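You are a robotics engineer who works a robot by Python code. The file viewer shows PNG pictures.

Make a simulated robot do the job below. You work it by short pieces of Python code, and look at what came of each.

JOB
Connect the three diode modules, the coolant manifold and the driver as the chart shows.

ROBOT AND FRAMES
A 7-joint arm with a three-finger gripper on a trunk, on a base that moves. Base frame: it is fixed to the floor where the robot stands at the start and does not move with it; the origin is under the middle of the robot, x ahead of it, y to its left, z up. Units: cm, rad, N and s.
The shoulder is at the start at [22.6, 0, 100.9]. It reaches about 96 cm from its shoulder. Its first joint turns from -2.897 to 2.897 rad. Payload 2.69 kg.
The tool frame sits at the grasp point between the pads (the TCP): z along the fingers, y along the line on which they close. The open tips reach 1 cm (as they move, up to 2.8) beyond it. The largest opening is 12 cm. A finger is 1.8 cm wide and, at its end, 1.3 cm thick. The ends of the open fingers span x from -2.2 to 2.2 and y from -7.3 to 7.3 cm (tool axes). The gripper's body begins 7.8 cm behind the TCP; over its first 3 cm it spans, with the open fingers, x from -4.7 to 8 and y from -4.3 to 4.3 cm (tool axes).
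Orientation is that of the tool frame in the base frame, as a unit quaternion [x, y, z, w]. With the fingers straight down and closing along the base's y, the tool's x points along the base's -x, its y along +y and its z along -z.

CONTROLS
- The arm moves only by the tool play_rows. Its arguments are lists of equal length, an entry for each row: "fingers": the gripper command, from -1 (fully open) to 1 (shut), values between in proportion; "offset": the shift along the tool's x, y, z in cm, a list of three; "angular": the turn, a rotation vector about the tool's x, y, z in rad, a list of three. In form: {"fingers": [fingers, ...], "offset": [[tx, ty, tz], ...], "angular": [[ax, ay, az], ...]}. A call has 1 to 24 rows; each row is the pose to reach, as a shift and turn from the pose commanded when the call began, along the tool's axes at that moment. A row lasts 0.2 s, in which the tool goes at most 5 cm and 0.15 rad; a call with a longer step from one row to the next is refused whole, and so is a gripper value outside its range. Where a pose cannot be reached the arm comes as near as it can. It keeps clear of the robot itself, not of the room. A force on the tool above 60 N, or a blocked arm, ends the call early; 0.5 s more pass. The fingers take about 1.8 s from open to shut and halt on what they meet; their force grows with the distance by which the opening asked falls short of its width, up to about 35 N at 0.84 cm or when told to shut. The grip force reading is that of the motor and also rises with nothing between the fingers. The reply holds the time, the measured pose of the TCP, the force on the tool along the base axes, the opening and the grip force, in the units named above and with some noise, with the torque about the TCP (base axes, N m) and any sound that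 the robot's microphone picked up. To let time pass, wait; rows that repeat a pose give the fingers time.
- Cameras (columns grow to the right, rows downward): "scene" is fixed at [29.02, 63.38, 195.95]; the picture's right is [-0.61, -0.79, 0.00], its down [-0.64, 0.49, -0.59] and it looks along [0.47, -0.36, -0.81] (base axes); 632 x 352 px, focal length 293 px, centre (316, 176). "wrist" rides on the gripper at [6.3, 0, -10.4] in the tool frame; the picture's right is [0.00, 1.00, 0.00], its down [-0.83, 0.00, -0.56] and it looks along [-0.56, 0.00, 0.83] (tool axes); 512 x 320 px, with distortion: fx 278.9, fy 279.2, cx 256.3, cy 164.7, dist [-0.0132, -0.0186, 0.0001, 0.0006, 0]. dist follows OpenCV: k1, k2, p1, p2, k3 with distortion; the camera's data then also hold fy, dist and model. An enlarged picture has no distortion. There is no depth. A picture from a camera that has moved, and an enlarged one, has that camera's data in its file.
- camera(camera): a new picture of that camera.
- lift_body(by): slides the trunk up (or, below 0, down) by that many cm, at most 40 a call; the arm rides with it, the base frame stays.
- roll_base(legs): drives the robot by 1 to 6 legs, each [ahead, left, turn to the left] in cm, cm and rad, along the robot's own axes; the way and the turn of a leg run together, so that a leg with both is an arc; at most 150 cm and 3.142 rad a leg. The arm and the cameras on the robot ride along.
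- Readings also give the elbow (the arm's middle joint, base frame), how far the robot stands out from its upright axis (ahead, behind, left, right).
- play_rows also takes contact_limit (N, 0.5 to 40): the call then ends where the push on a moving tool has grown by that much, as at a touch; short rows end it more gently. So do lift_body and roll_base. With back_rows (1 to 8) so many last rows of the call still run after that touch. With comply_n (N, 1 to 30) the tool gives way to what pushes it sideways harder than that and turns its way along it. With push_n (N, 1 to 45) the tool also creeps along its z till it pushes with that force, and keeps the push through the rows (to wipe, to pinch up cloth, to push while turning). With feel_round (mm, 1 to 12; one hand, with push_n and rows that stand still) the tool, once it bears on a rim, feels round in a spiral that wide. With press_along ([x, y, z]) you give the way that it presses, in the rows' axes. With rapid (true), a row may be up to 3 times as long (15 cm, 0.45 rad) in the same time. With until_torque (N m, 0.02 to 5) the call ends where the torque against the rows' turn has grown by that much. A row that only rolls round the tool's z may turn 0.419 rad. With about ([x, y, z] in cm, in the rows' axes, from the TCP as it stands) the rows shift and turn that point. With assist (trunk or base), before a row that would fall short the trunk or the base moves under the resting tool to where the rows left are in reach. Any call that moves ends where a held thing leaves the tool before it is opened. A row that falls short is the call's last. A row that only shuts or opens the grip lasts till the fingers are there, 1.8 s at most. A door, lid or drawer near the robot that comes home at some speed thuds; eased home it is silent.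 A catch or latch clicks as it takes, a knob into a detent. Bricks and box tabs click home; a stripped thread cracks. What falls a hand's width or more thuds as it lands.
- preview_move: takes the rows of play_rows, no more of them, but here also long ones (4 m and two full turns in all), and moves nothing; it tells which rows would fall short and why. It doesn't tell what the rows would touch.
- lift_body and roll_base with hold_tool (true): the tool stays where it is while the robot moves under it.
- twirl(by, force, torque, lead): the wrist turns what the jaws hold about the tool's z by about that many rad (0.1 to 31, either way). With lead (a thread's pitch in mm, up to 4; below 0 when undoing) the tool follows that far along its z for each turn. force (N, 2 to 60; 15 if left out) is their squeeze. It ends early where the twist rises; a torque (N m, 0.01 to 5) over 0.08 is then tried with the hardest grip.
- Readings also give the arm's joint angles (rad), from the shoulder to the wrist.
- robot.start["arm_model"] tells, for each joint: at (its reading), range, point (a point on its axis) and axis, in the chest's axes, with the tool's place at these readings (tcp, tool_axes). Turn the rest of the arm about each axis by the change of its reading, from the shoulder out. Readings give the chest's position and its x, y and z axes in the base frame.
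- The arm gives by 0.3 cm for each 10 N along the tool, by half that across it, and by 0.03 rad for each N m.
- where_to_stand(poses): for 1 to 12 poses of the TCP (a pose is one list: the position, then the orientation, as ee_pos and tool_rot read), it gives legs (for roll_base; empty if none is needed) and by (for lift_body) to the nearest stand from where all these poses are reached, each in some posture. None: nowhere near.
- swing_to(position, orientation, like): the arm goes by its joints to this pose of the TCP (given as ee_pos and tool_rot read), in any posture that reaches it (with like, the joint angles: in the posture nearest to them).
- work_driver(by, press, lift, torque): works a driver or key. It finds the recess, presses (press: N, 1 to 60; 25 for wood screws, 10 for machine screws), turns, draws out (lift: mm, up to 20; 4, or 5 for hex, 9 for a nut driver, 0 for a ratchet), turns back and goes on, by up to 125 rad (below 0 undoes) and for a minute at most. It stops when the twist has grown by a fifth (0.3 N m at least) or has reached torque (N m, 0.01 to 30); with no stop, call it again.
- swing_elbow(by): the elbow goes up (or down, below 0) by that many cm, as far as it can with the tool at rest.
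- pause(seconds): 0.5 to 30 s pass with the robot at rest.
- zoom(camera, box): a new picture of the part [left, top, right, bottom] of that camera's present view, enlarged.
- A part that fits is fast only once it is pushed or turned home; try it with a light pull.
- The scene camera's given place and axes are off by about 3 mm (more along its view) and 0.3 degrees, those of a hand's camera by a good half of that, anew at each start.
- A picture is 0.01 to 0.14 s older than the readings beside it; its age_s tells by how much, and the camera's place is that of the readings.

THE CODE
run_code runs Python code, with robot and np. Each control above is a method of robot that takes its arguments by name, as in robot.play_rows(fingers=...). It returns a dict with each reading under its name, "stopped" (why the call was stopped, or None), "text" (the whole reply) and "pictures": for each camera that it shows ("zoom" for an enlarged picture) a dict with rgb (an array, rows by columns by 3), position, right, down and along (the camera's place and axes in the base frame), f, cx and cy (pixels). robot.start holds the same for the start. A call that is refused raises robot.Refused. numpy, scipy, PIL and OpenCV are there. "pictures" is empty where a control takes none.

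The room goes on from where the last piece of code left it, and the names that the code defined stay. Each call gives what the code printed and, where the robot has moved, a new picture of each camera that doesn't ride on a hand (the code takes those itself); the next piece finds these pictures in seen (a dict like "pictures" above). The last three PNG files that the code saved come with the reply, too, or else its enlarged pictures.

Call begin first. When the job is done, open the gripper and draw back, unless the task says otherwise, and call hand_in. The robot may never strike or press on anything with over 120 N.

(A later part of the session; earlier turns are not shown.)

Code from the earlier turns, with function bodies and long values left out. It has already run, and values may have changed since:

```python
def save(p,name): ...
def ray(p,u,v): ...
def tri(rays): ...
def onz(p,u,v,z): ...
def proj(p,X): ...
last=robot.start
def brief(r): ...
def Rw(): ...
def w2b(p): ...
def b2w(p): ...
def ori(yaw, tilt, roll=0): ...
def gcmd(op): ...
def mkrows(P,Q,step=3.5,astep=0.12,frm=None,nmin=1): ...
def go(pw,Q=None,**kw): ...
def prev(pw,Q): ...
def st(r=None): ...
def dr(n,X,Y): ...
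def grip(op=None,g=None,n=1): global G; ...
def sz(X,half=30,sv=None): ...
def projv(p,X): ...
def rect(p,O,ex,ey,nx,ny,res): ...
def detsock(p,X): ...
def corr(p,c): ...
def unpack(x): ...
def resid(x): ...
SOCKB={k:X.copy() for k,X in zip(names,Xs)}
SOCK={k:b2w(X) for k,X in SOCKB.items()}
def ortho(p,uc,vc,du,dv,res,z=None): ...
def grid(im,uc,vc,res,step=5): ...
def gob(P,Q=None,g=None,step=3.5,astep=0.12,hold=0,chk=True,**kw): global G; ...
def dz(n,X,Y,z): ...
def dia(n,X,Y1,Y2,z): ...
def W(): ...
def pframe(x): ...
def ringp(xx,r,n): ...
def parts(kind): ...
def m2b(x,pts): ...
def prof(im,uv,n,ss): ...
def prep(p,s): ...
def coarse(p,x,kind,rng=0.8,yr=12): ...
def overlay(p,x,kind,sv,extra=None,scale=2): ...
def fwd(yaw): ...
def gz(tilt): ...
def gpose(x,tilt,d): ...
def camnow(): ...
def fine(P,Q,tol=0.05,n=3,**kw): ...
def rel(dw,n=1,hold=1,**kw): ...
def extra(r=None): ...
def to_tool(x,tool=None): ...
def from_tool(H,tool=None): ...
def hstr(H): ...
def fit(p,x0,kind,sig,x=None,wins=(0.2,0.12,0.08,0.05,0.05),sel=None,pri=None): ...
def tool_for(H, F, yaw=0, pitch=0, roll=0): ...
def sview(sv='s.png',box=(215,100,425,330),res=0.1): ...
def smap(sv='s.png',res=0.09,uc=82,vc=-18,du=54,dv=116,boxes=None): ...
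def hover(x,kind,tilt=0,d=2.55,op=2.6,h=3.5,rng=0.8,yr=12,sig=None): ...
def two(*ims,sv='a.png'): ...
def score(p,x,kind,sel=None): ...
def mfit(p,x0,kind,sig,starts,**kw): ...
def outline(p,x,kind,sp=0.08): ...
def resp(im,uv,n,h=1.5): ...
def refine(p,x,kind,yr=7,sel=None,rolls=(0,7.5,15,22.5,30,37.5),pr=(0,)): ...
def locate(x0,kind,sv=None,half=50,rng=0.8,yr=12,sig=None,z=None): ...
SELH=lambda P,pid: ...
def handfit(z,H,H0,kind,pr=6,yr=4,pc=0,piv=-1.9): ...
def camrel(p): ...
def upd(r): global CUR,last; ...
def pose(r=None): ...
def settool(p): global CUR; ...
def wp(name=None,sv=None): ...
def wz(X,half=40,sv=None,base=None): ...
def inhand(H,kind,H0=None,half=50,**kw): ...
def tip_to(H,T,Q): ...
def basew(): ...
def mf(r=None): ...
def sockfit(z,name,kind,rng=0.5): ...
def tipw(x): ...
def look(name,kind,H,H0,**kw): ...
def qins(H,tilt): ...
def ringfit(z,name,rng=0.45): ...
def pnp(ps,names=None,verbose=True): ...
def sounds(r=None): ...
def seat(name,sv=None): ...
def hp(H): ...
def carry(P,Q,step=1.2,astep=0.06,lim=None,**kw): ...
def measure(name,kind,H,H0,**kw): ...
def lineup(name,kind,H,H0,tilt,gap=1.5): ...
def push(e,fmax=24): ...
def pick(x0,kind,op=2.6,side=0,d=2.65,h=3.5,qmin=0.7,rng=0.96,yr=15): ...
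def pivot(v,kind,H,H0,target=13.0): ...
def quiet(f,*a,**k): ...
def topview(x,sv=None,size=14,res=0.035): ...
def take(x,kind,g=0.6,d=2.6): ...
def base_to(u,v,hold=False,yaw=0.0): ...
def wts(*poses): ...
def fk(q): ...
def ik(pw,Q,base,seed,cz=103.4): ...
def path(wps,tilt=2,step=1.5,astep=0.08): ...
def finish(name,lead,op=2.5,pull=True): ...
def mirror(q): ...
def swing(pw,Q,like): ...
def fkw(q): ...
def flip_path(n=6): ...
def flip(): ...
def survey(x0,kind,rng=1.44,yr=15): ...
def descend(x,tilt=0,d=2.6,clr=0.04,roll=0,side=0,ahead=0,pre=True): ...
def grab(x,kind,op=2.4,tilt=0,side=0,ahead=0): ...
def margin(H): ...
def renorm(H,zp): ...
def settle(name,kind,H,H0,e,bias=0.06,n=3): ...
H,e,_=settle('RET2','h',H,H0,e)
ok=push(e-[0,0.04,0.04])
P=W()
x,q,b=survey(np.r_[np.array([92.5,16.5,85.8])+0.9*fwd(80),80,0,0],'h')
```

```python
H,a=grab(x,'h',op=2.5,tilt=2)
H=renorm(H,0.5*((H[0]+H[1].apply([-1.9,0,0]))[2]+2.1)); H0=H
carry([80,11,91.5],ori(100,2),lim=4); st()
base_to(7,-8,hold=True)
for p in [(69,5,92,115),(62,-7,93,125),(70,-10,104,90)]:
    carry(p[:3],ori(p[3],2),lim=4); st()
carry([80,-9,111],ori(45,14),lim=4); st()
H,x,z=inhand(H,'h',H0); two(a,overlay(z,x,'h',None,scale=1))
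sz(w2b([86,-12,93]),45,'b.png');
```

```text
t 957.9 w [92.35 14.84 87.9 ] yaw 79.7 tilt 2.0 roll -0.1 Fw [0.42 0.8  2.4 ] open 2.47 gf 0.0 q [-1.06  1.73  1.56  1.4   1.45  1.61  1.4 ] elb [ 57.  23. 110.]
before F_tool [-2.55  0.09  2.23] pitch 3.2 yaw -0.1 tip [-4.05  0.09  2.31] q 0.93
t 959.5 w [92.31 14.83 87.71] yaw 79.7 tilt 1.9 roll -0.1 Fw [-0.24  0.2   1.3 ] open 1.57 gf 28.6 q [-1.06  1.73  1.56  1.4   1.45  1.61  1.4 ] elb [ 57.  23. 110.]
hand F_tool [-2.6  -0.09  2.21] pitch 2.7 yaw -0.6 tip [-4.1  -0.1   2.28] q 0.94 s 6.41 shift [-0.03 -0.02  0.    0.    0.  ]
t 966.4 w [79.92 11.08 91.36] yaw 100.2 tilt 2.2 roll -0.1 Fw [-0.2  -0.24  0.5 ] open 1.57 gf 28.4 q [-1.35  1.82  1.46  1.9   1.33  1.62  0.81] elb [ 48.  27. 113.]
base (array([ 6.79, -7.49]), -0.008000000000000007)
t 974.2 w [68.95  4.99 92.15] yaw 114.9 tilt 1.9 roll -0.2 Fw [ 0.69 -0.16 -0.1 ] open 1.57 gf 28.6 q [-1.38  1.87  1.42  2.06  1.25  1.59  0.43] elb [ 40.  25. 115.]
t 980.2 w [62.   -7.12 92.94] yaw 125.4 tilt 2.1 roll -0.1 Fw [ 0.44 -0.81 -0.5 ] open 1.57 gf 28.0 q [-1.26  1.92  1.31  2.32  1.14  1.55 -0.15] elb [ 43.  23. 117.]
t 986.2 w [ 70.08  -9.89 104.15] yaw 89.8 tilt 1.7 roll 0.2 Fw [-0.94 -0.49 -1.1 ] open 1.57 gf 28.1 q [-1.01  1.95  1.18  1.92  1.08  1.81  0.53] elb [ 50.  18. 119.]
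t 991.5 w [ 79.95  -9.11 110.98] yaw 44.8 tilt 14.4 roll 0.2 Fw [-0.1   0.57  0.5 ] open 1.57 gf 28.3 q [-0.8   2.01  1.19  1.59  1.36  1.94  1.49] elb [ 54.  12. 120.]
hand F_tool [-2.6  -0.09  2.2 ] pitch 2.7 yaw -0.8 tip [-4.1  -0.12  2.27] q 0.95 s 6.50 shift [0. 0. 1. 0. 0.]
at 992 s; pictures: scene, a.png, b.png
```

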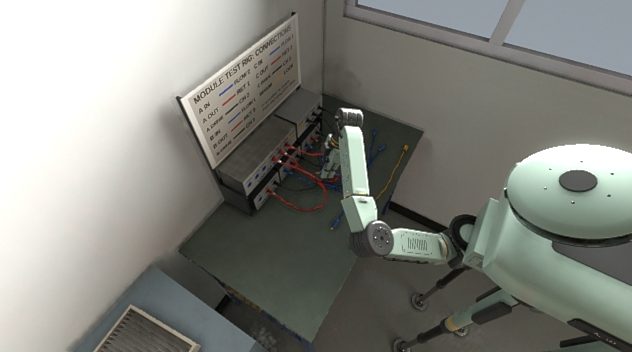

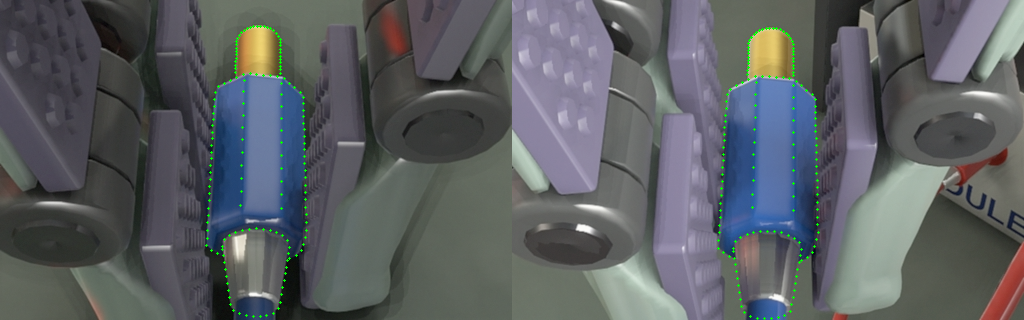

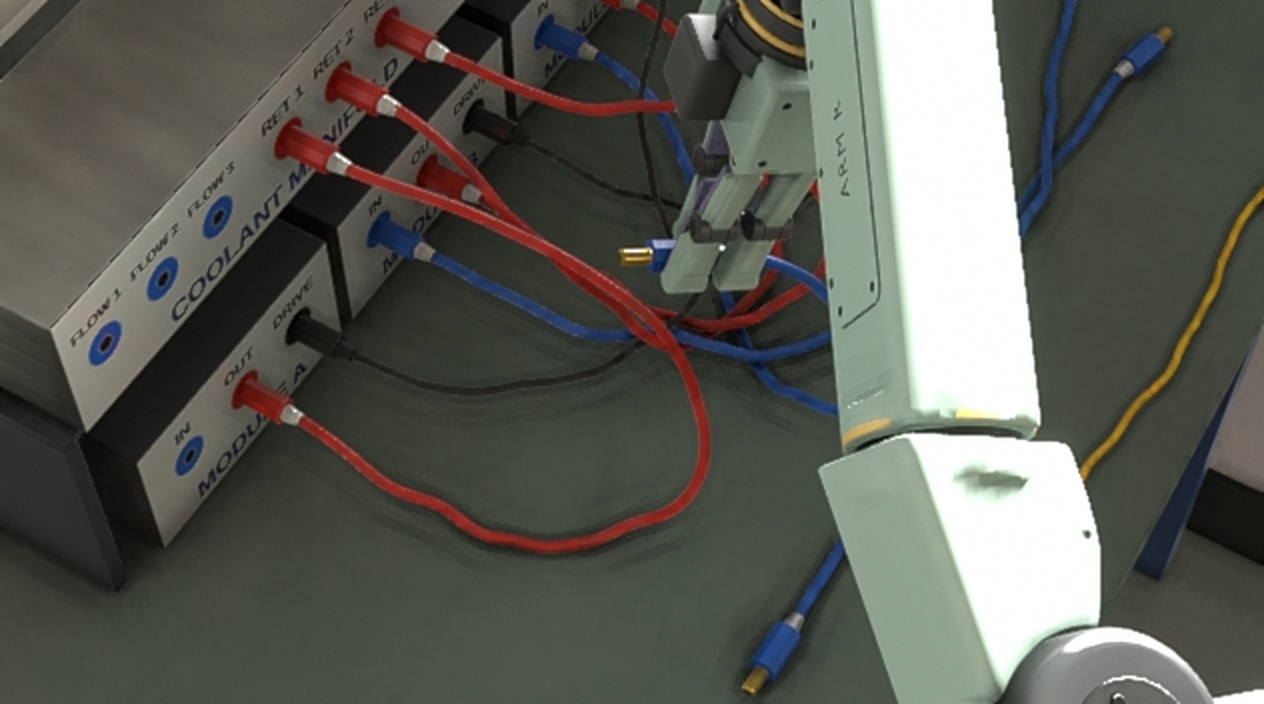

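```python
base_to(22,0,hold=True); st()
carry([89,-6,111],ori(20,14),lim=4); st()
carry([94,-2,109],ori(5,7),lim=4); st(); H,x,z=inhand(H,'h',H0)
carry([96.5,-1.1,107],ori(1,2.5),lim=4,hold=3); st(); print(mf())
H,x,z=inhand(H,'h',H0)
sz(w2b([88,-12,95]),42,'b.png'); wp(None,'a.png');
```

```text
base (array([21.95, -0.1 ]), -0.0050000000000000044)
t 995.9 w [ 79.93  -8.95 110.87] yaw 44.9 tilt 14.1 roll 0.2 Fw [-0.98 -0.59 -0.9 ] open 1.57 gf 28.3 q [-0.85  2.08  1.    1.99  1.07  1.94  1.03] elb [ 67.  21. 123.]
t 1000.3 w [ 89.08  -6.03 111.25] yaw 20.0 tilt 14.2 roll 0.2 Fw [ 0.33  0.84 -0.1 ] open 1.54 gf 28.1 q [-0.84  1.98  1.05  1.81  1.27  1.91  1.69] elb [ 68.  22. 120.]
t 1003.4 w [ 93.89  -2.03 108.91] yaw 5.1 tilt 6.7 roll -0.4 Fw [-0.53 -0.54 -0.4 ] open 1.54 gf 27.9 q [-0.86  1.93  1.14  1.63  1.26  1.88  2.15] elb [ 69.  23. 118.]
hand F_tool [-2.6 -0.1  2.2] pitch 2.8 yaw -0.7 tip [-4.1  -0.11  2.27] q 0.93 s 6.67 shift [ 0.   -0.02  0.    0.    0.  ]
t 1005.7 w [ 96.54  -1.23 107.  ] yaw 1.1 tilt 2.6 roll 0.3 Fw [ 1.04 -0.08 -0.5 ] open 1.54 gf 27.9 q [-0.79  1.9   1.21  1.5   1.28  1.91  2.29] elb [ 71.  21. 117.]
[-0.08 -0.14 -0.64]
hand F_tool [-2.61 -0.1   2.2 ] pitch 2.6 yaw -0.8 tip [-4.11 -0.12  2.27] q 0.97 s 6.70 shift [0. 0. 0. 0. 0.]
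at 1006 s; pictures: scene, b.png, a.png
```

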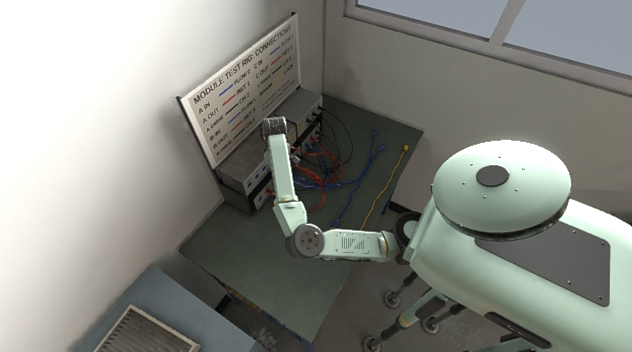

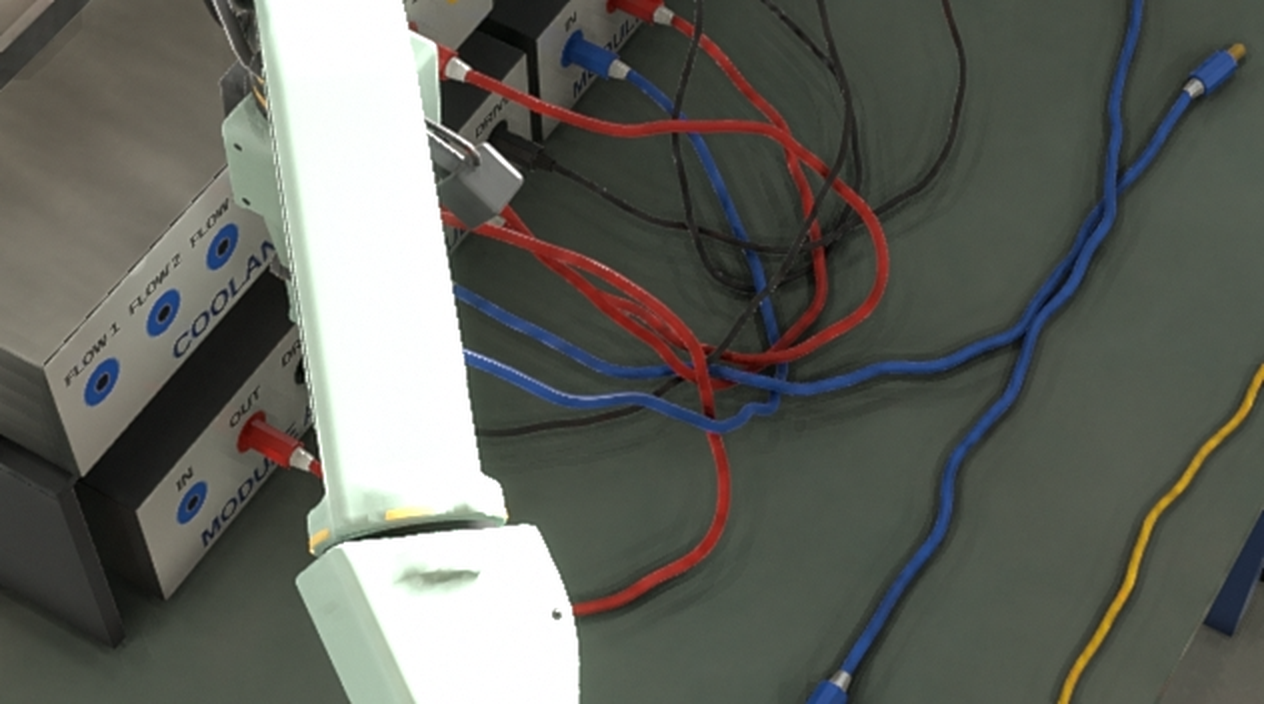

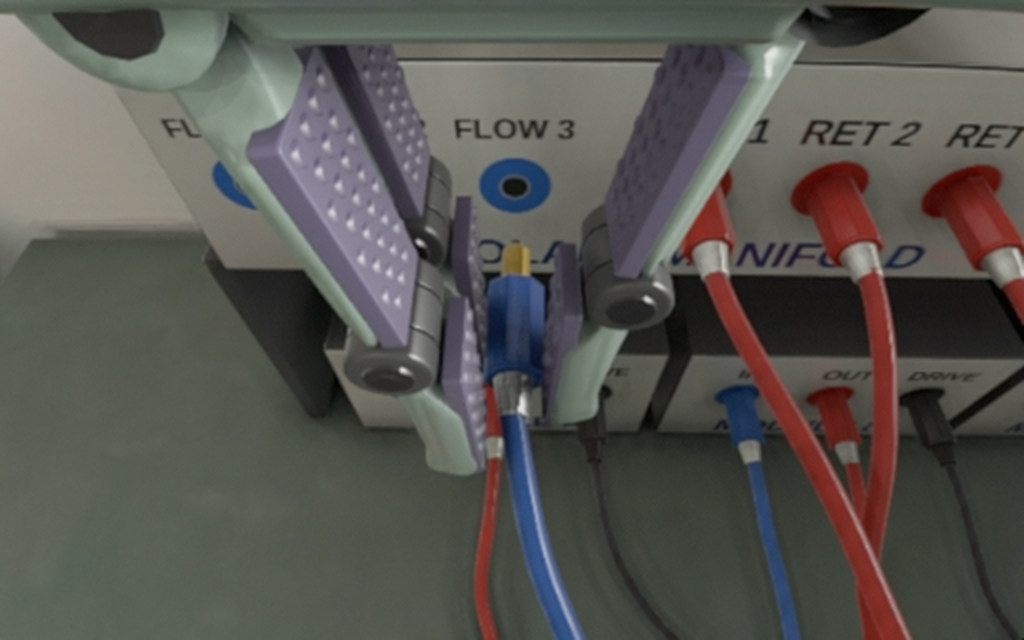

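```python
H,e,b=lineup('FLOW3','h',H,H0,2.0); H,e,_=settle('FLOW3','h',H,H0,e); two(b)
assert abs(e[1])<0.12 and abs(e[2])<0.18
ok=push(e-[0,0,0.04])
if ok:
    a=finish('FLOW3','B1',op=2.4); two(b,a)
    go([93,2,113],ori(10,22)); base_to(12,-8); go([72,2,103],ori(80,5)); st()
    x,q,b=survey([72.1,-2.2,85.8,89,0,0],'h'); two(b,sv='b.png'); st()
else: wz(SOCKB['FLOW3'],50,'b.png')
```

```text
hand F_tool [-2.6 -0.1  2.2] pitch 2.6 yaw -0.9 tip [-4.1  -0.12  2.27] q 0.86 s 6.67 shift [0. 0. 0. 0. 0.]
pnp ['FLOW1', 'FLOW3', 'AIN', 'FLOW3'] cam shift [ 0.03 -0.08  0.07] sd [0.01 0.01 0.01] rms 0.31
  sock d [ 0.   -0.   -0.05] sq 12.0 err [-1.6  -0.05 -0.02] yaw -0.1 pitch 0.7
hand F_tool [-2.6  -0.1   2.18] pitch 2.1 yaw -0.8 tip [-4.1  -0.12  2.24] q 0.88 s 6.70 shift [ 0.  0. -1.  0.  0.]
pnp ['FLOW1', 'FLOW3', 'AIN', 'FLOW3'] cam shift [ 0.17 -0.13  0.  ] sd [0.01 0.01 0.01] rms 0.39
  sock d [ 0.   -0.03  0.03] sq 11.4 err [-0.72  0.07 -0.04] yaw -0.1 pitch 0.2
t 1007.9 w [ 99.16  -1.08 106.46] yaw 0.8 tilt 1.9 roll 0.1 Fw [-1.07 -1.09 -0.5 ] open 1.54 gf 28.1 q [-0.73  1.89  1.25  1.39  1.32  1.91  2.37] elb [ 72.  20. 116.]
hand F_tool [-2.6  -0.1   2.19] pitch 2.3 yaw -0.9 tip [-4.1  -0.12  2.25] q 0.88 s 6.75 shift [0. 0. 0. 0. 0.]
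pnp ['FLOW1', 'FLOW3', 'AIN', 'FLOW3'] cam shift [ 0.11 -0.03  0.  ] sd [0.01 0.01 0.01] rms 0.37
  sock d [-0.    0.02  0.03] sq 10.7 err [-0.58 -0.03  0.13] yaw -0.1 pitch 0.4
  depth 0.05 [-0.72  0.05 -0.23] []
  depth 0.31 [-2.37  0.49 -0.12] []
  depth 0.59 [-4.11  0.51 -0.67] []
  depth 0.92 [-6.18  0.46 -0.64] []
  depth 1.01 [-9.67  1.12 -0.89] []
  depth 1.03 [-12.72  -0.24  -1.81] []
  depth 1.04 [-15.24   0.97  -1.24] []
  depth 1.45 [-11.37   1.01  -0.98] ['heard: snap']
  home [101.35  -1.05 106.44] [-14.14   0.68  -1.78] []
  pull [-0.03  0.   -0.05] [ 2.61  0.94 -0.06] []
seat FLOW3 gap 0.02 [ 0.05 -0.46 26.66] q 0.96
base (array([11.89, -8.13]), -0.009000000000000008)
t 1032.0 w [ 72.     2.13 103.22] yaw 80.0 tilt 5.4 roll -0.2 Fw [-0.43  0.27  0.  ] open 2.37 gf 0.1 q [-1.35  1.95  1.15  2.02  1.12  1.81  0.95] elb [ 45.  23. 118.]
plug [72.12 -1.79 85.8  88.12  1.11 20.67] q 0.96 s 6.57
t 1033.5 w [72.02 -4.93 94.18] yaw 89.0 tilt -0.2 roll 0.1 Fw [-0.44  0.81  0.1 ] open 8.06 gf 0.1 q [-1.24  1.87  1.32  2.16  1.18  1.6   0.62] elb [ 50.  23. 115.]
at 1034 s; pictures: scene, a.png, b.png
```

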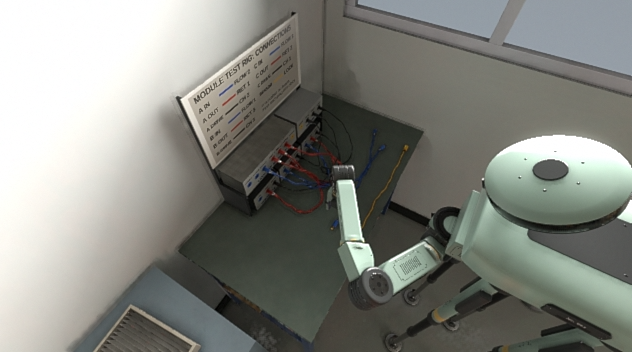

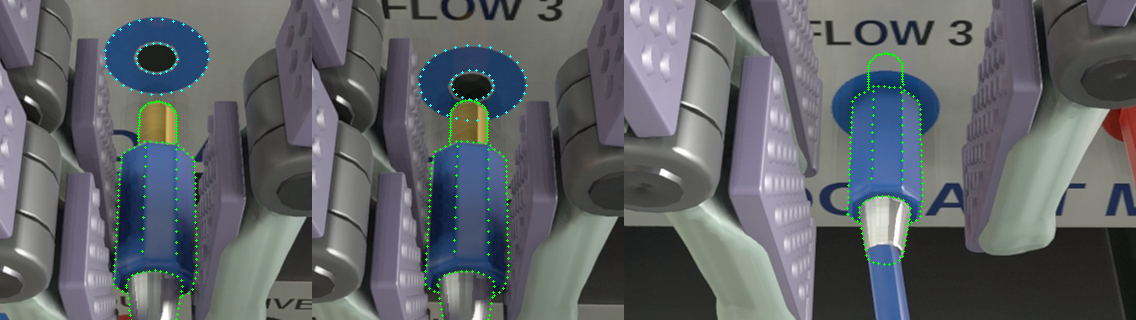

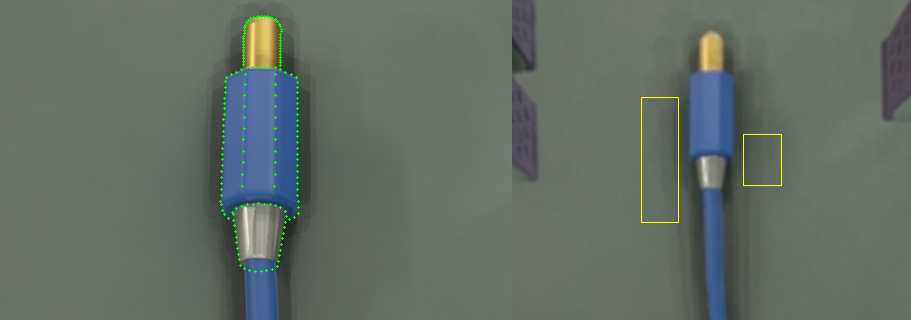

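```python
H,a=grab(x,'h',op=2.6)
H=renorm(H,0.5*((H[0]+H[1].apply([-1.9,0,0]))[2]+2.03)); H0=H
path([(68,12,92,88),(72,26,94,70)],tilt=0)
base_to(16,-2,hold=True)
path([(84,16,97,35),(93,7,98.5,8)],tilt=10)
H,a=pivot(6.0,'h',H,H0,target=13.0)
Q=qins(H,12.8); carry(tip_to(H,SOCK['AIN']+[-2.2,1.0,0.3],Q),Q,lim=4); st()
H,e,b=lineup('AIN','h',H,H0,float(np.clip(hp(H)-0.7,12.3,15))); H,e,_=settle('AIN','h',H,H0,e); two(a,b); margin(H)
```

```text
t 1039.6 w [72.22 -4.33 87.91] yaw 88.6 tilt 0.0 roll -0.3 Fw [ 0.57 -0.76 -0.7 ] open 2.57 gf 0.1 q [-1.25  1.8   1.46  2.21  1.32  1.51  0.61] elb [ 49.  24. 113.]
before F_tool [-2.34  0.07  2.03] pitch 1.7 yaw -0.3 tip [-3.84  0.06  2.08] q 0.95
before F_tool [-2.63  0.02  2.14] pitch 1.3 yaw -0.3 tip [-4.13  0.01  2.17] q 0.97
t 1042.1 w [72.11 -4.38 87.92] yaw 88.3 tilt 0.1 roll -0.2 Fw [ 0.17  0.15 -0.3 ] open 1.49 gf 28.2 q [-1.24  1.8   1.46  2.22  1.32  1.51  0.61] elb [ 49.  24. 112.]
hand F_tool [-2.64 -0.07  2.14] pitch 1.4 yaw -0.3 tip [-4.14 -0.08  2.17] q 0.97 s 6.78 shift [0. 0. 1. 0. 0.]
  at [68. 12. 92.] yaw 88 F [-0.5 -0.7 -0.2] q [-1.6  1.8  1.3  2.1  1.3  1.7  1.1] elb [ 36.  27. 112.] []
  at [72. 26. 94.] yaw 70 F [0.3 0.5 0.1] q [-1.6  1.7  1.4  1.7  1.4  1.8  1.8] elb [ 37.  28. 110.] []
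base (array([15.92, -1.81]), -0.008000000000000007)
  at [84. 16. 97.] yaw 35 F [-0.9  0.5 -0.2] q [-1.4  1.8  1.3  1.9  1.4  1.6  1.9] elb [ 49.  31. 114.] []
  at [93.  7. 99.] yaw 8 F [-0.8 -1.2  0.1] q [-1.   1.8  1.4  1.7  1.4  1.6  2.3] elb [ 60.  26. 114.] []
hand F_tool [-2.62 -0.07  2.1 ] pitch 1.3 yaw -0.4 tip [-4.12 -0.08  2.14] q 0.92 s 6.77 shift [ 0.   -0.02  0.    0.    0.  ]
   F [ 0.06 -0.   -0.56] tip [105.04   6.07  98.7 ] p 1.3
   F [ 0.08  0.14 -0.58] tip [105.31   5.88  98.89] p 3.4
   F [-1.51  0.42 -5.06] tip [105.25   5.85  98.81] p 6.5
   F [-2.18  0.41 -5.25] tip [105.15   5.84  98.78] p 13.4
   F [-1.16  0.08 -5.08] tip [105.34   5.91  98.74] p 16.8
hand F_tool [-2.56 -0.11  2.48] pitch 12.7 yaw -1.5 tip [-4.03 -0.15  2.81] q 0.95 s 6.68 shift [ 0.03  0.   -4.    0.    0.  ]
t 1070.8 w [97.42  5.79 91.82] yaw 1.3 tilt 12.6 roll -0.2 Fw [-0.05  0.98 -0.6 ] open 1.49 gf 28.9 q [-0.96  1.74  1.45  1.61  1.54  1.51  2.45] elb [ 62.  25. 110.]
hand F_tool [-2.56 -0.12  2.48] pitch 12.6 yaw -1.5 tip [-4.02 -0.16  2.8 ] q 0.88 s 6.59 shift [0. 0. 0. 0. 0.]
pnp ['AIN', 'AIN'] cam shift [-0.06 -0.17  0.06] sd [0.09 0.04 0.07] rms 0.26
  sock d [-0.   -0.03  0.03] sq 11.7 err [-1.8 -0.1  0.1] yaw 0.0 pitch -0.1
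hand F_tool [-2.56 -0.11  2.47] pitch 12.6 yaw -1.5 tip [-4.02 -0.15  2.8 ] q 0.91 s 6.63 shift [0. 0. 0. 0. 0.]
pnp ['AIN', 'AIN'] cam shift [-0.09  0.03  0.  ] sd [0.08 0.03 0.07] rms 0.35
  sock d [-0.   -0.03  0.03] sq 11.4 err [-0.78 -0.01 -0.02] yaw -0.0 pitch -0.2
t 1072.7 w [98.89  4.83 91.67] yaw 1.6 tilt 12.7 roll 0.1 Fw [-0.76 -0.57 -1.1 ] open 1.49 gf 28.7 q [-0.92  1.74  1.47  1.55  1.54  1.51  2.46] elb [ 63.  24. 110.]
margins: finger 0.29 box 0.39
at 1073 s; pictures: scene, a.png
```

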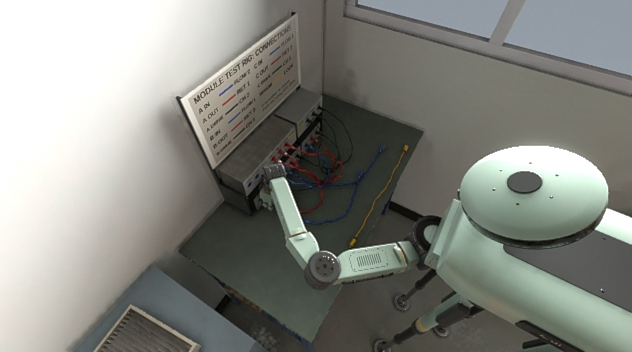

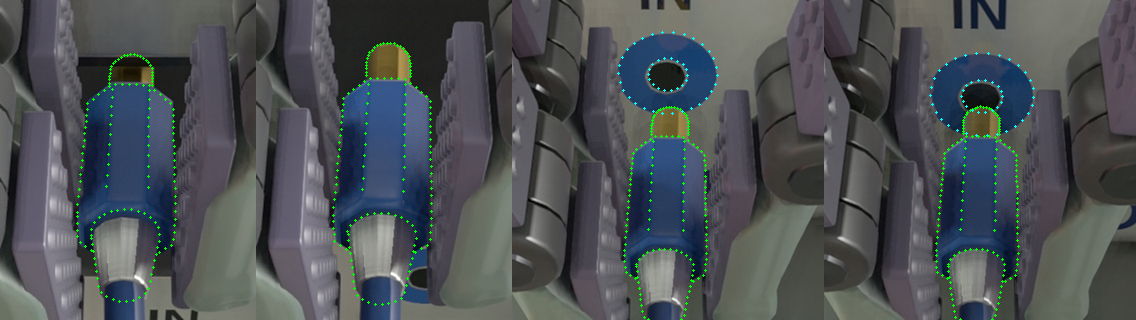

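```python
ok=push(e-[0,0.02,0.08])
if ok:
    a=finish('AIN','B3',op=2.4); two(a)
    go([94,13,100],ori(5,12)); go([74,38,102],ori(80,0)); st()
    smap('b.png')
else: wz(SOCKB['AIN'],50,'a.png')
```

```text
depth -0.01 [-1.3   0.14  0.25] []
  depth 0.06 [-4.77  0.19  1.37] []
  depth 0.46 [-4.11  0.23  2.  ] []
  depth 0.58 [-8.99  0.42  1.85] []
  depth 0.69 [-12.27  -0.07   1.62] []
  depth 1.22 [-11.6    0.06   1.59] ['heard: snap']
  home [100.95   4.96  91.88] [-12.02  -0.29   1.34] []
  pull [-0.03  0.   -0.05] [3.33 0.08 1.19] []
seat AIN gap 0.02 [ 0.13 -0.84 23.14] q 0.96
t 1091.8 w [ 73.91  37.97 102.  ] yaw 79.9 tilt 0.4 roll -0.3 Fw [-0.11  0.26 -0.5 ] open 2.38 gf 0.1 q [-1.66  1.88  1.33  1.51  1.27  1.81  1.81] elb [ 39.  33. 115.]
at 1092 s; pictures: scene, a.png, b.png
```

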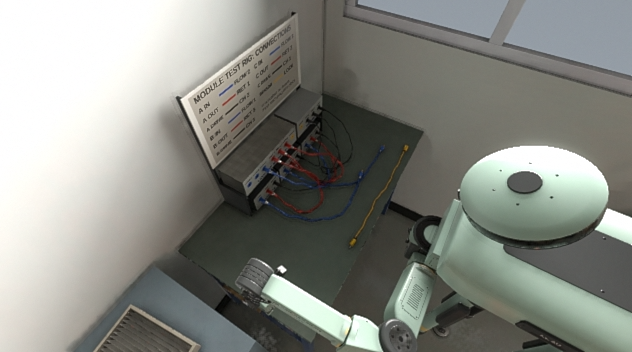

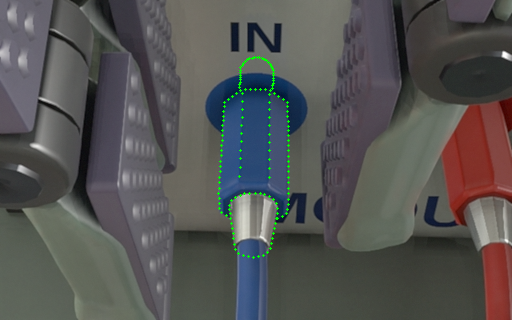

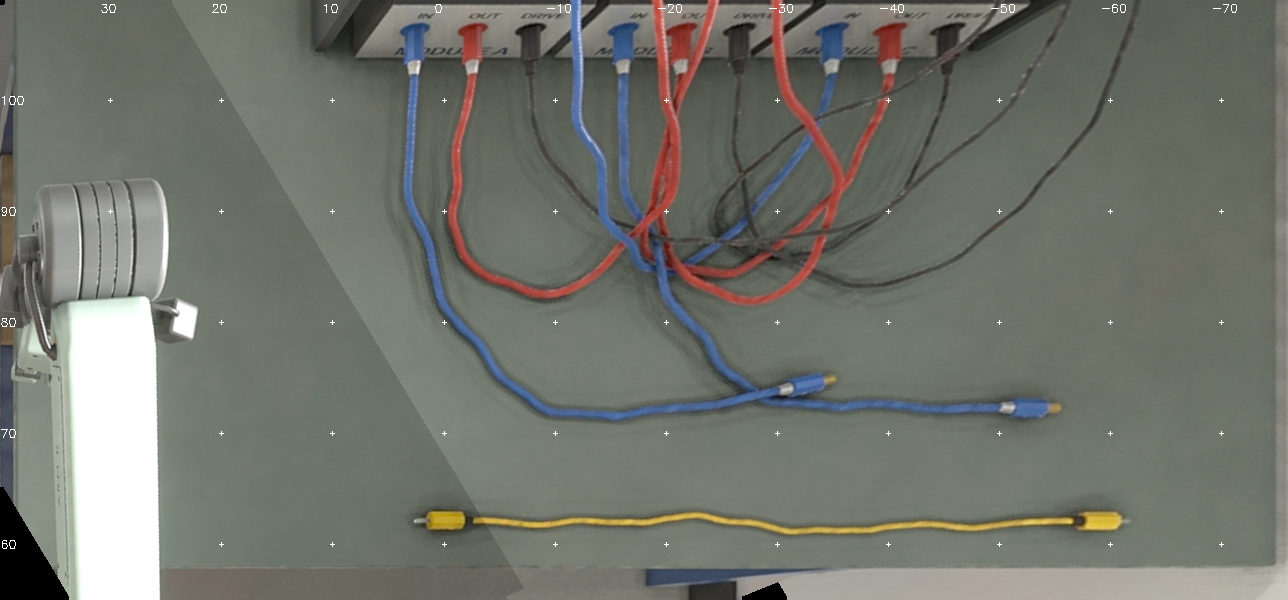

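```python
base_to(0,-10); go([66,10,104],ori(90,0)); go([68,-10,104],ori(90,0))
quiet(flip); st()
base_to(6,-22); go([70,-27,98],ori(-80,0),g=gcmd(9),hold=4); st()
wp(None,'a.png')
x,q,b=survey([72.2,-53.3,85.8,-91,0,0],'h'); two(b,sv='b.png'); st()
```

```text
base (array([ 0.62, -9.75]), -0.009000000000000008)
t 1108.5 w [ 67.84 -10.98 104.43] yaw -90.7 tilt 0.4 roll 0.2 Fw [ 0.7   0.16 -0.4 ] open 2.38 gf 0.0 q [ 1.    2.   -1.26  1.77 -1.09  1.76 -0.68] elb [ 43. -35. 120.]
base (array([  5.73, -21.97]), -0.007000000000000006)
t 1111.9 w [ 69.96 -27.1   98.17] yaw -80.4 tilt -0.0 roll 0.0 Fw [-0.45 -0.04 -0.2 ] open 9.06 gf 0.1 q [ 1.16  1.87 -1.28  1.98 -1.18  1.71 -0.86] elb [ 45. -52. 115.]
plug [ 72.03 -53.1   85.8  -90.87   0.53  25.23] q 0.94 s 6.26
t 1114.7 w [ 72.19 -50.67  94.06] yaw -90.6 tilt 0.1 roll -0.1 Fw [ 0.41 -0.05 -0.7 ] open 8.02 gf 0.0 q [ 1.41  1.75 -1.39  1.65 -1.38  1.74 -1.3 ] elb [ 37. -56. 111.]
at 1115 s; pictures: scene, a.png, b.png
```

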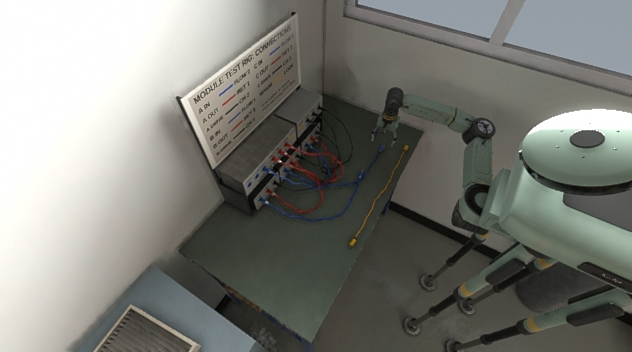

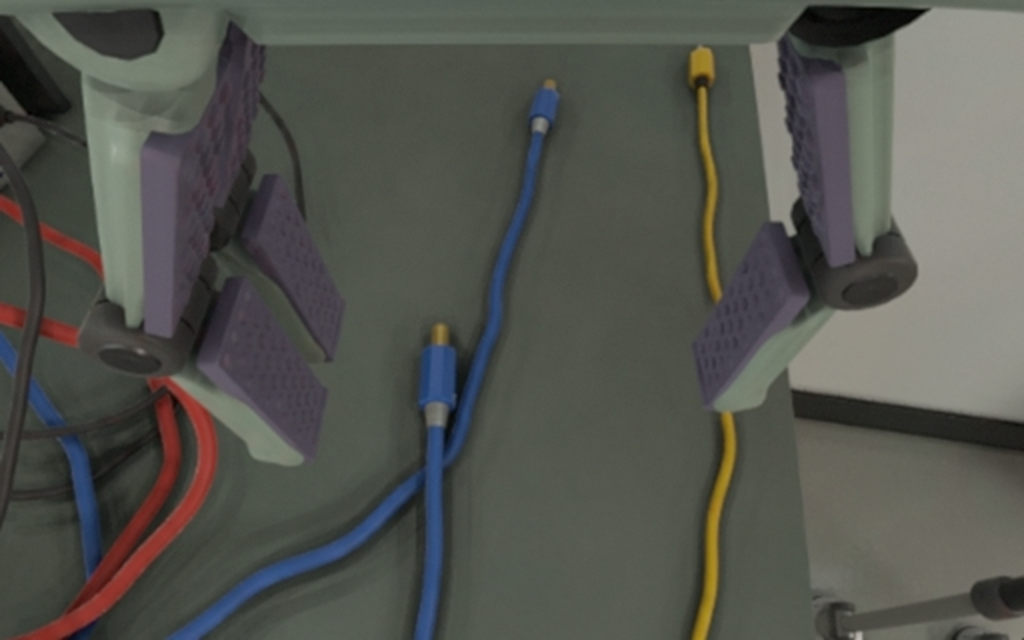

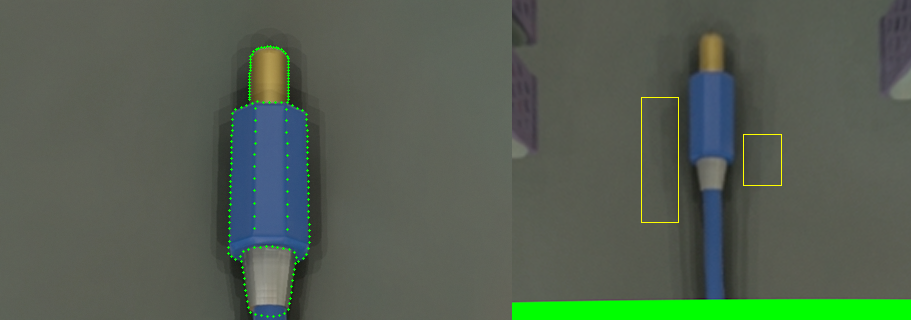

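```python
H,a=grab(x,'h',op=2.6,tilt=2)
H=renorm(H,0.5*((H[0]+H[1].apply([-1.9,0,0]))[2]+2.1)); H0=H
carry([81,-51.5,90.5],ori(-85,2),lim=4); st()
carry([79,-47,99],ori(-85,2),lim=4); st()
H,x,z=inhand(H,'h',H0); two(a,overlay(z,x,'h',None,scale=1))
sz(w2b([78,-28,88]),40,'b.png');
```

```text
t 1120.9 w [ 71.9  -50.58  87.8 ] yaw -91.0 tilt 2.0 roll 0.3 Fw [-0.72  0.07 -0.1 ] open 2.66 gf 0.0 q [ 1.43  1.68 -1.47  1.73 -1.48  1.66 -1.25] elb [ 36. -57. 108.]
before F_tool [-2.13  0.15  2.16] pitch 3.6 yaw 0.1 tip [-3.63  0.16  2.25] q 0.91
before F_tool [-2.67  0.14  2.25] pitch 3.4 yaw 0.1 tip [-4.17  0.14  2.34] q 0.96
t 1123.4 w [ 71.92 -50.08  87.81] yaw -91.0 tilt 2.0 roll 0.3 Fw [-0.5  -0.45 -1.3 ] open 1.48 gf 24.0 q [ 1.43  1.68 -1.47  1.74 -1.48  1.66 -1.24] elb [ 37. -57. 108.]
hand F_tool [-2.7  -0.11  2.24] pitch 2.9 yaw -1.1 tip [-4.19 -0.14  2.31] q 0.99 s 6.54 shift [ 0.  0.  0. -1.  0.]
t 1128.6 w [ 80.97 -51.49  90.53] yaw -85.0 tilt 2.1 roll 0.1 Fw [-0.19  0.07  0.1 ] open 1.48 gf 24.3 q [ 1.18  1.72 -1.49  1.35 -1.48  1.69 -1.48] elb [ 45. -54. 110.]
t 1133.0 w [ 79.09 -46.95  99.1 ] yaw -85.0 tilt 2.1 roll 0.1 Fw [ 0.02  0.32 -0.2 ] open 1.48 gf 23.7 q [ 1.18  1.84 -1.38  1.43 -1.36  1.79 -1.37] elb [ 45. -53. 114.]
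hand F_tool [-2.68 -0.12  2.23] pitch 3.2 yaw -1.3 tip [-4.18 -0.15  2.31] q 0.95 s 6.25 shift [0. 0. 1. 0. 0.]
at 1133 s; pictures: scene, a.png, b.png
```

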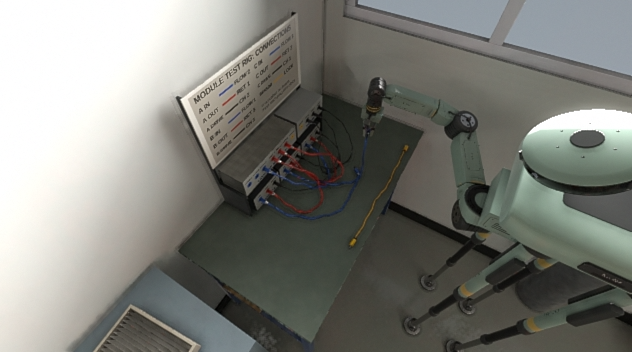

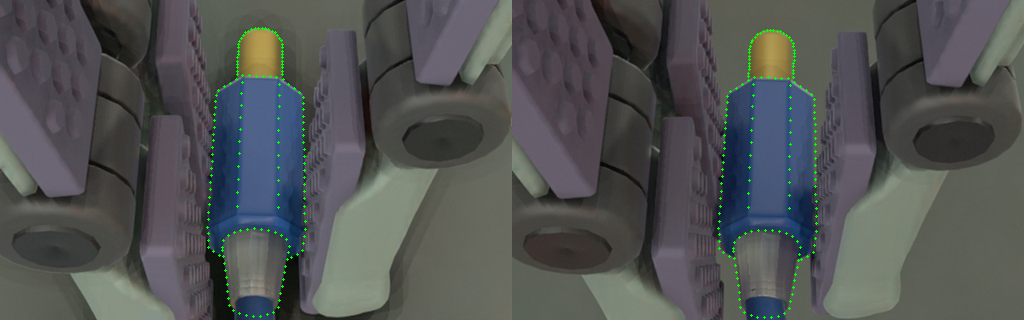

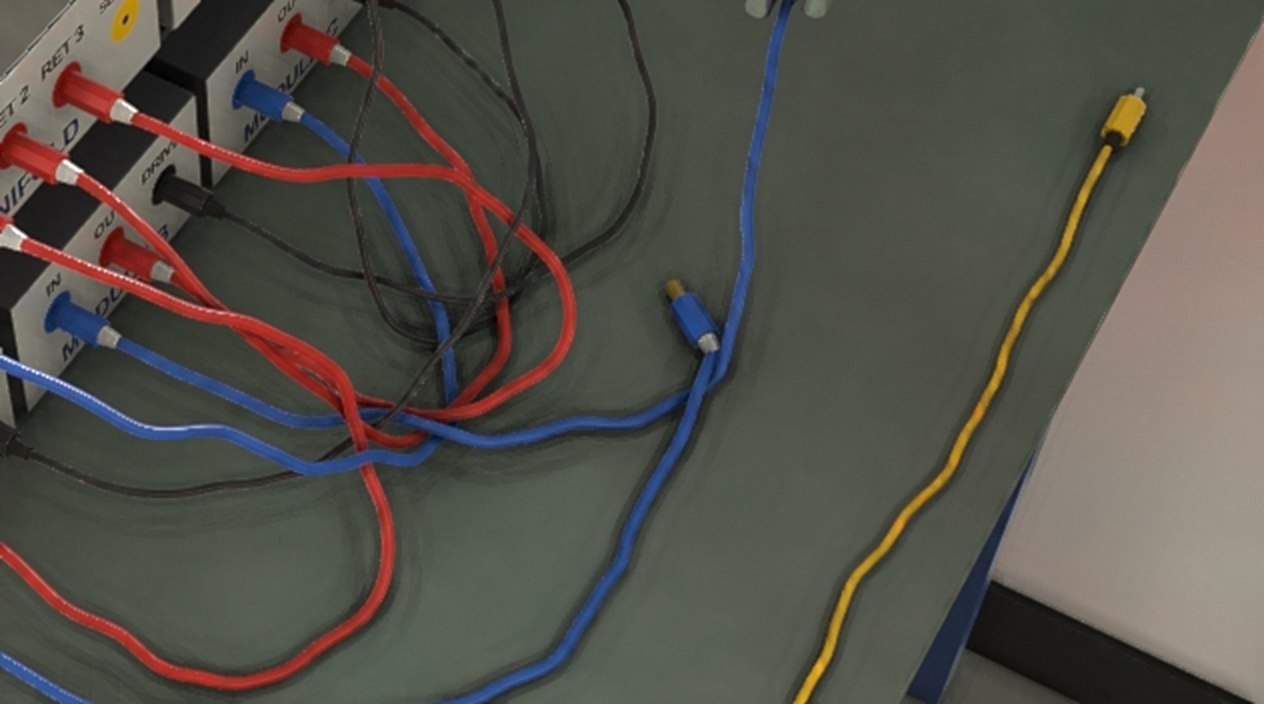

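```python
carry([71,-49,90],ori(-92,2)); go([71,-49,87.92],ori(-92,2),step=0.3,contact_limit=4,chk=False); st()
grip(2.8,n=3); rel([0,0,5],n=3)
go([70,-40,104],ori(-60,0))
smap('b.png',uc=76,vc=-35,du=30,dv=55,res=0.05,boxes=[(300,125,420,215)]);
```

```text
t 1137.9 w [ 71.05 -48.94  87.88] yaw -92.0 tilt 1.9 roll -0.2 Fw [-0.75 -1.1   1.6 ] open 1.48 gf 24.5 q [ 1.44  1.7  -1.48  1.78 -1.46  1.65 -1.19] elb [ 36. -57. 109.]
at 1141 s; pictures: scene, b.png
```

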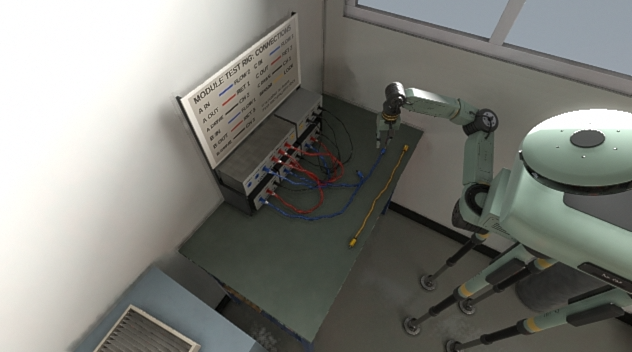

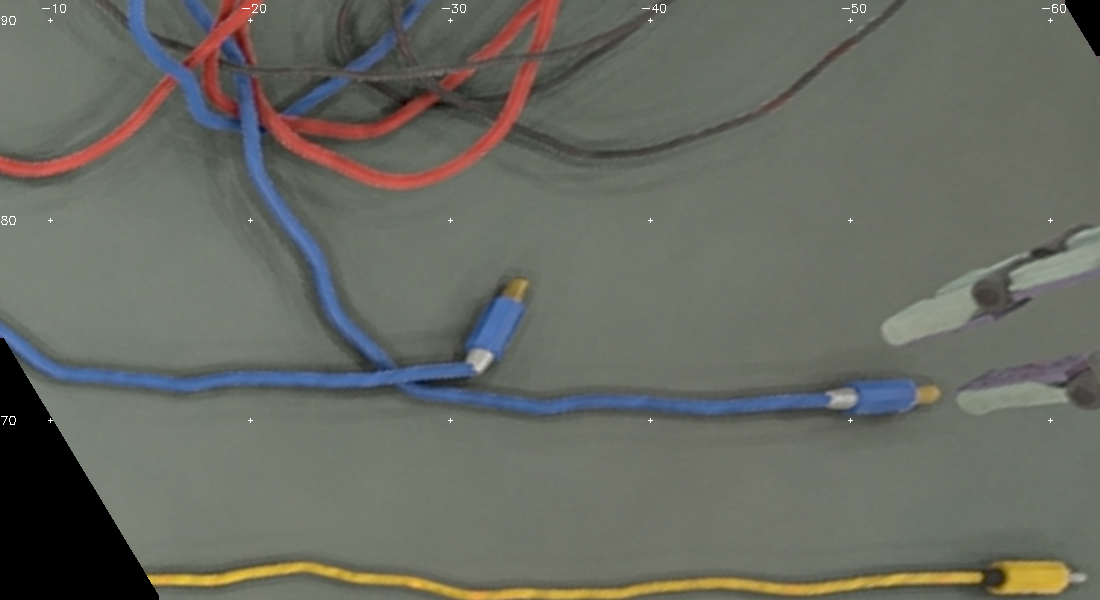

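```python
x,q,b=survey([75.8,-32.6,85.8,-32,0,0],'h'); assert q>0.75
grip(2.6,n=5)
descend(x,d=0.7)
grip(0.9,n=4); st(); assert 1.35<last['opening']<1.75
rel([0,0,2.5],n=3)
carry([67.3,-27,90.3],ori(-100,0),step=0.8)
go([67.3,-27,87.85],ori(-100,0),step=0.3,contact_limit=4,chk=False); grip(2.8,n=3); rel([0,0,4],n=3)
two(b)
x,q,b=survey([70.9,-52,85.8,-92,0,0],'h'); two(b,sv='a.png'); st()
smap('b.png',uc=76,vc=-25,du=30,dv=55,res=0.05,boxes=[(290,135,410,235)]);
```

```text
plug [ 75.48 -32.15  85.8  -29.3    0.3   21.24] q 0.85 s 5.82
t 1149.3 w [ 74.96 -31.76  87.84] yaw -29.2 tilt -0.1 roll -0.0 Fw [ 0.48  0.14 -0.3 ] open 2.63 gf 0.0 q [ 1.14  1.68 -1.45  1.88 -1.43  1.65 -1.89] elb [ 46. -53. 108.]
t 1150.7 w [ 74.96 -31.76  87.83] yaw -29.2 tilt -0.1 roll -0.0 Fw [ 0.9  -0.45  0.4 ] open 1.48 gf 18.5 q [ 1.14  1.68 -1.45  1.88 -1.43  1.65 -1.89] elb [ 46. -53. 108.]
plug [ 70.95 -51.91  85.8  -85.92   0.87  19.87] q 0.91 s 6.24
t 1162.4 w [ 70.94 -49.34  94.07] yaw -92.2 tilt -0.0 roll -0.2 Fw [ 0.43 -0.27 -0.6 ] open 8.0 gf 0.0 q [ 1.45  1.78 -1.4   1.72 -1.33  1.71 -1.23] elb [ 36. -56. 112.]
at 1162 s; pictures: scene, a.png, b.png
```

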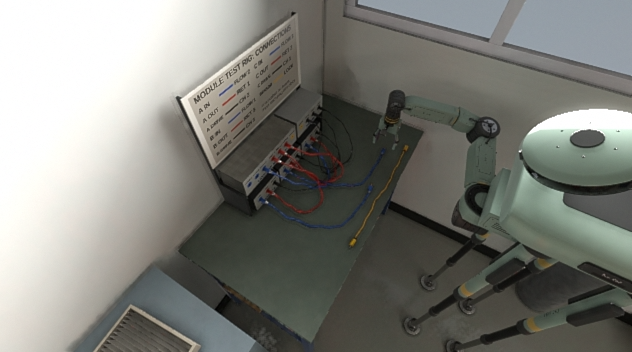

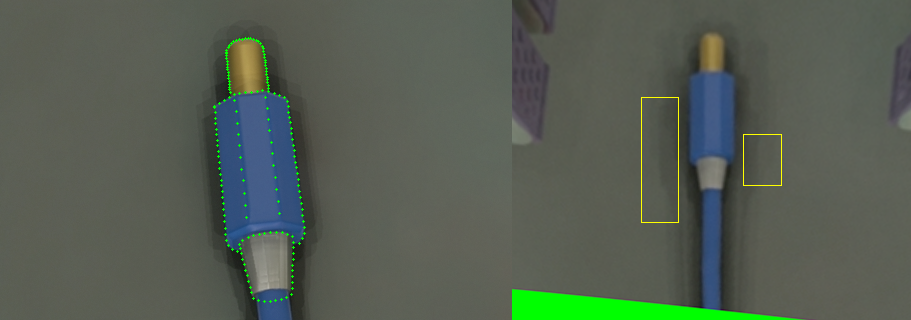

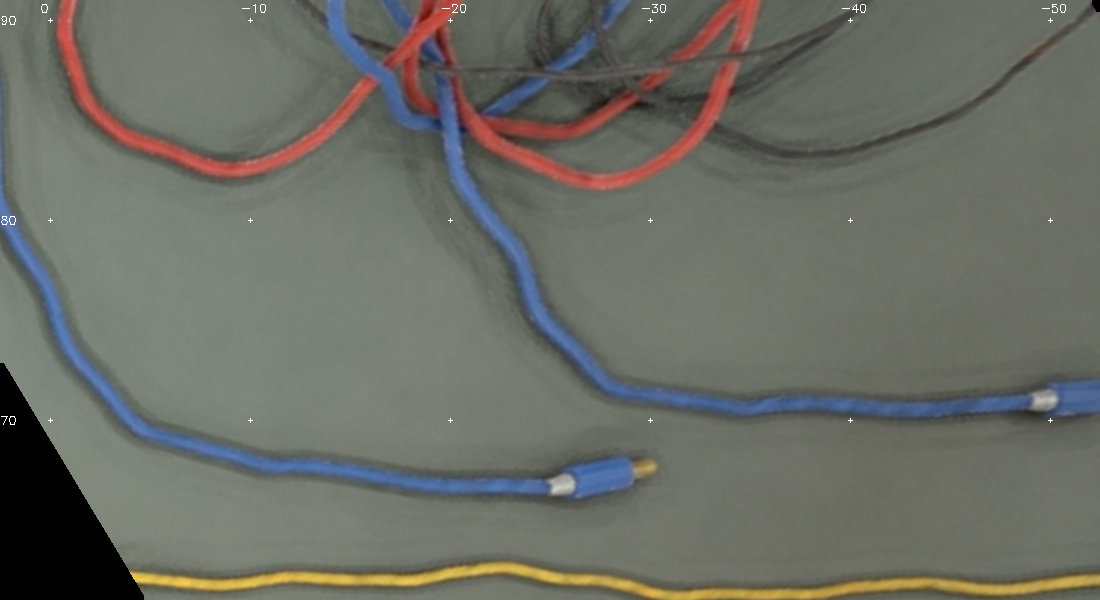

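```python
H,a=grab(x,'h',op=2.6,tilt=2)
H=renorm(H,0.5*((H[0]+H[1].apply([-1.9,0,0]))[2]+2.1)); H0=H
path([(73,-42,101,-75)])
path([(76,-26,111,-50)],tilt=15)
base_to(14,-10,hold=True)
carry([80,-8,112],ori(-20,16),lim=4); st()
base_to(22,-4,hold=True)
carry([88,4,110.5],ori(-5,12),lim=4,hold=3); st(); print(mf())
H,x,z=inhand(H,'h',H0); two(a,overlay(z,x,'h',None,scale=1))
sz(w2b([88,-10,95]),42,'b.png');
```

```text
t 1168.9 w [ 70.6  -49.28  88.04] yaw -86.1 tilt 1.9 roll -0.0 Fw [ 0.41 -0.05  3.7 ] open 2.62 gf 0.1 q [ 1.46  1.71 -1.49  1.8  -1.45  1.63 -1.3 ] elb [ 36. -57. 109.]
before F_tool [-2.34  0.12  2.14] pitch 3.6 yaw 0.0 tip [-3.83  0.12  2.24] q 0.93
before F_tool [-2.53  0.12  2.14] pitch 3.8 yaw 0.1 tip [-4.03  0.12  2.24] q 0.93
t 1171.4 w [ 70.71 -48.97  87.86] yaw -86.1 tilt 1.9 roll 0.1 Fw [-0.33  1.09  1.  ] open 1.48 gf 24.8 q [ 1.46  1.71 -1.49  1.8  -1.45  1.63 -1.29] elb [ 36. -57. 109.]
hand F_tool [-2.73 -0.08  2.14] pitch 3.6 yaw -0.7 tip [-4.22 -0.1   2.23] q 0.99 s 6.34 shift [-0.18  0.02  0.   -1.    0.  ]
  at [ 73. -42. 101.] yaw -75 F [ 0.5 -0.5  0.4] q [ 1.3  1.9 -1.3  1.7 -1.3  1.8 -1.4] elb [ 40. -54. 116.] []
  at [ 76. -26. 111.] yaw -50 F [-1.1 -0.9  0.6] q [ 1.   2.1 -1.2  1.7 -1.3  1.9 -1.5] elb [ 48. -46. 123.] []
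base (array([14.03, -9.9 ]), -0.01100000000000001)
t 1189.4 w [ 79.94  -8.08 112.25] yaw -20.1 tilt 15.7 roll -0.2 Fw [-0.24  0.2   0.  ] open 1.48 gf 24.8 q [ 0.99  2.05 -1.04  1.86 -1.22  1.84 -1.77] elb [ 56. -35. 122.]
base (array([21.81, -4.35]), -0.008000000000000007)
t 1198.8 w [ 87.97   3.82 110.77] yaw -5.0 tilt 12.4 roll -0.1 Fw [ 0.08 -0.35 -0.8 ] open 1.48 gf 24.7 q [ 0.84  2.01 -1.07  1.83 -1.2   1.82 -1.92] elb [ 68. -26. 121.]
[-0.11  0.17 -0.26]
hand F_tool [-2.76 -0.1   2.17] pitch 3.4 yaw -1.4 tip [-4.26 -0.14  2.26] q 0.98 s 6.89 shift [ 0.  0.  0. -1.  0.]
at 1199 s; pictures: scene, a.png, b.png
```

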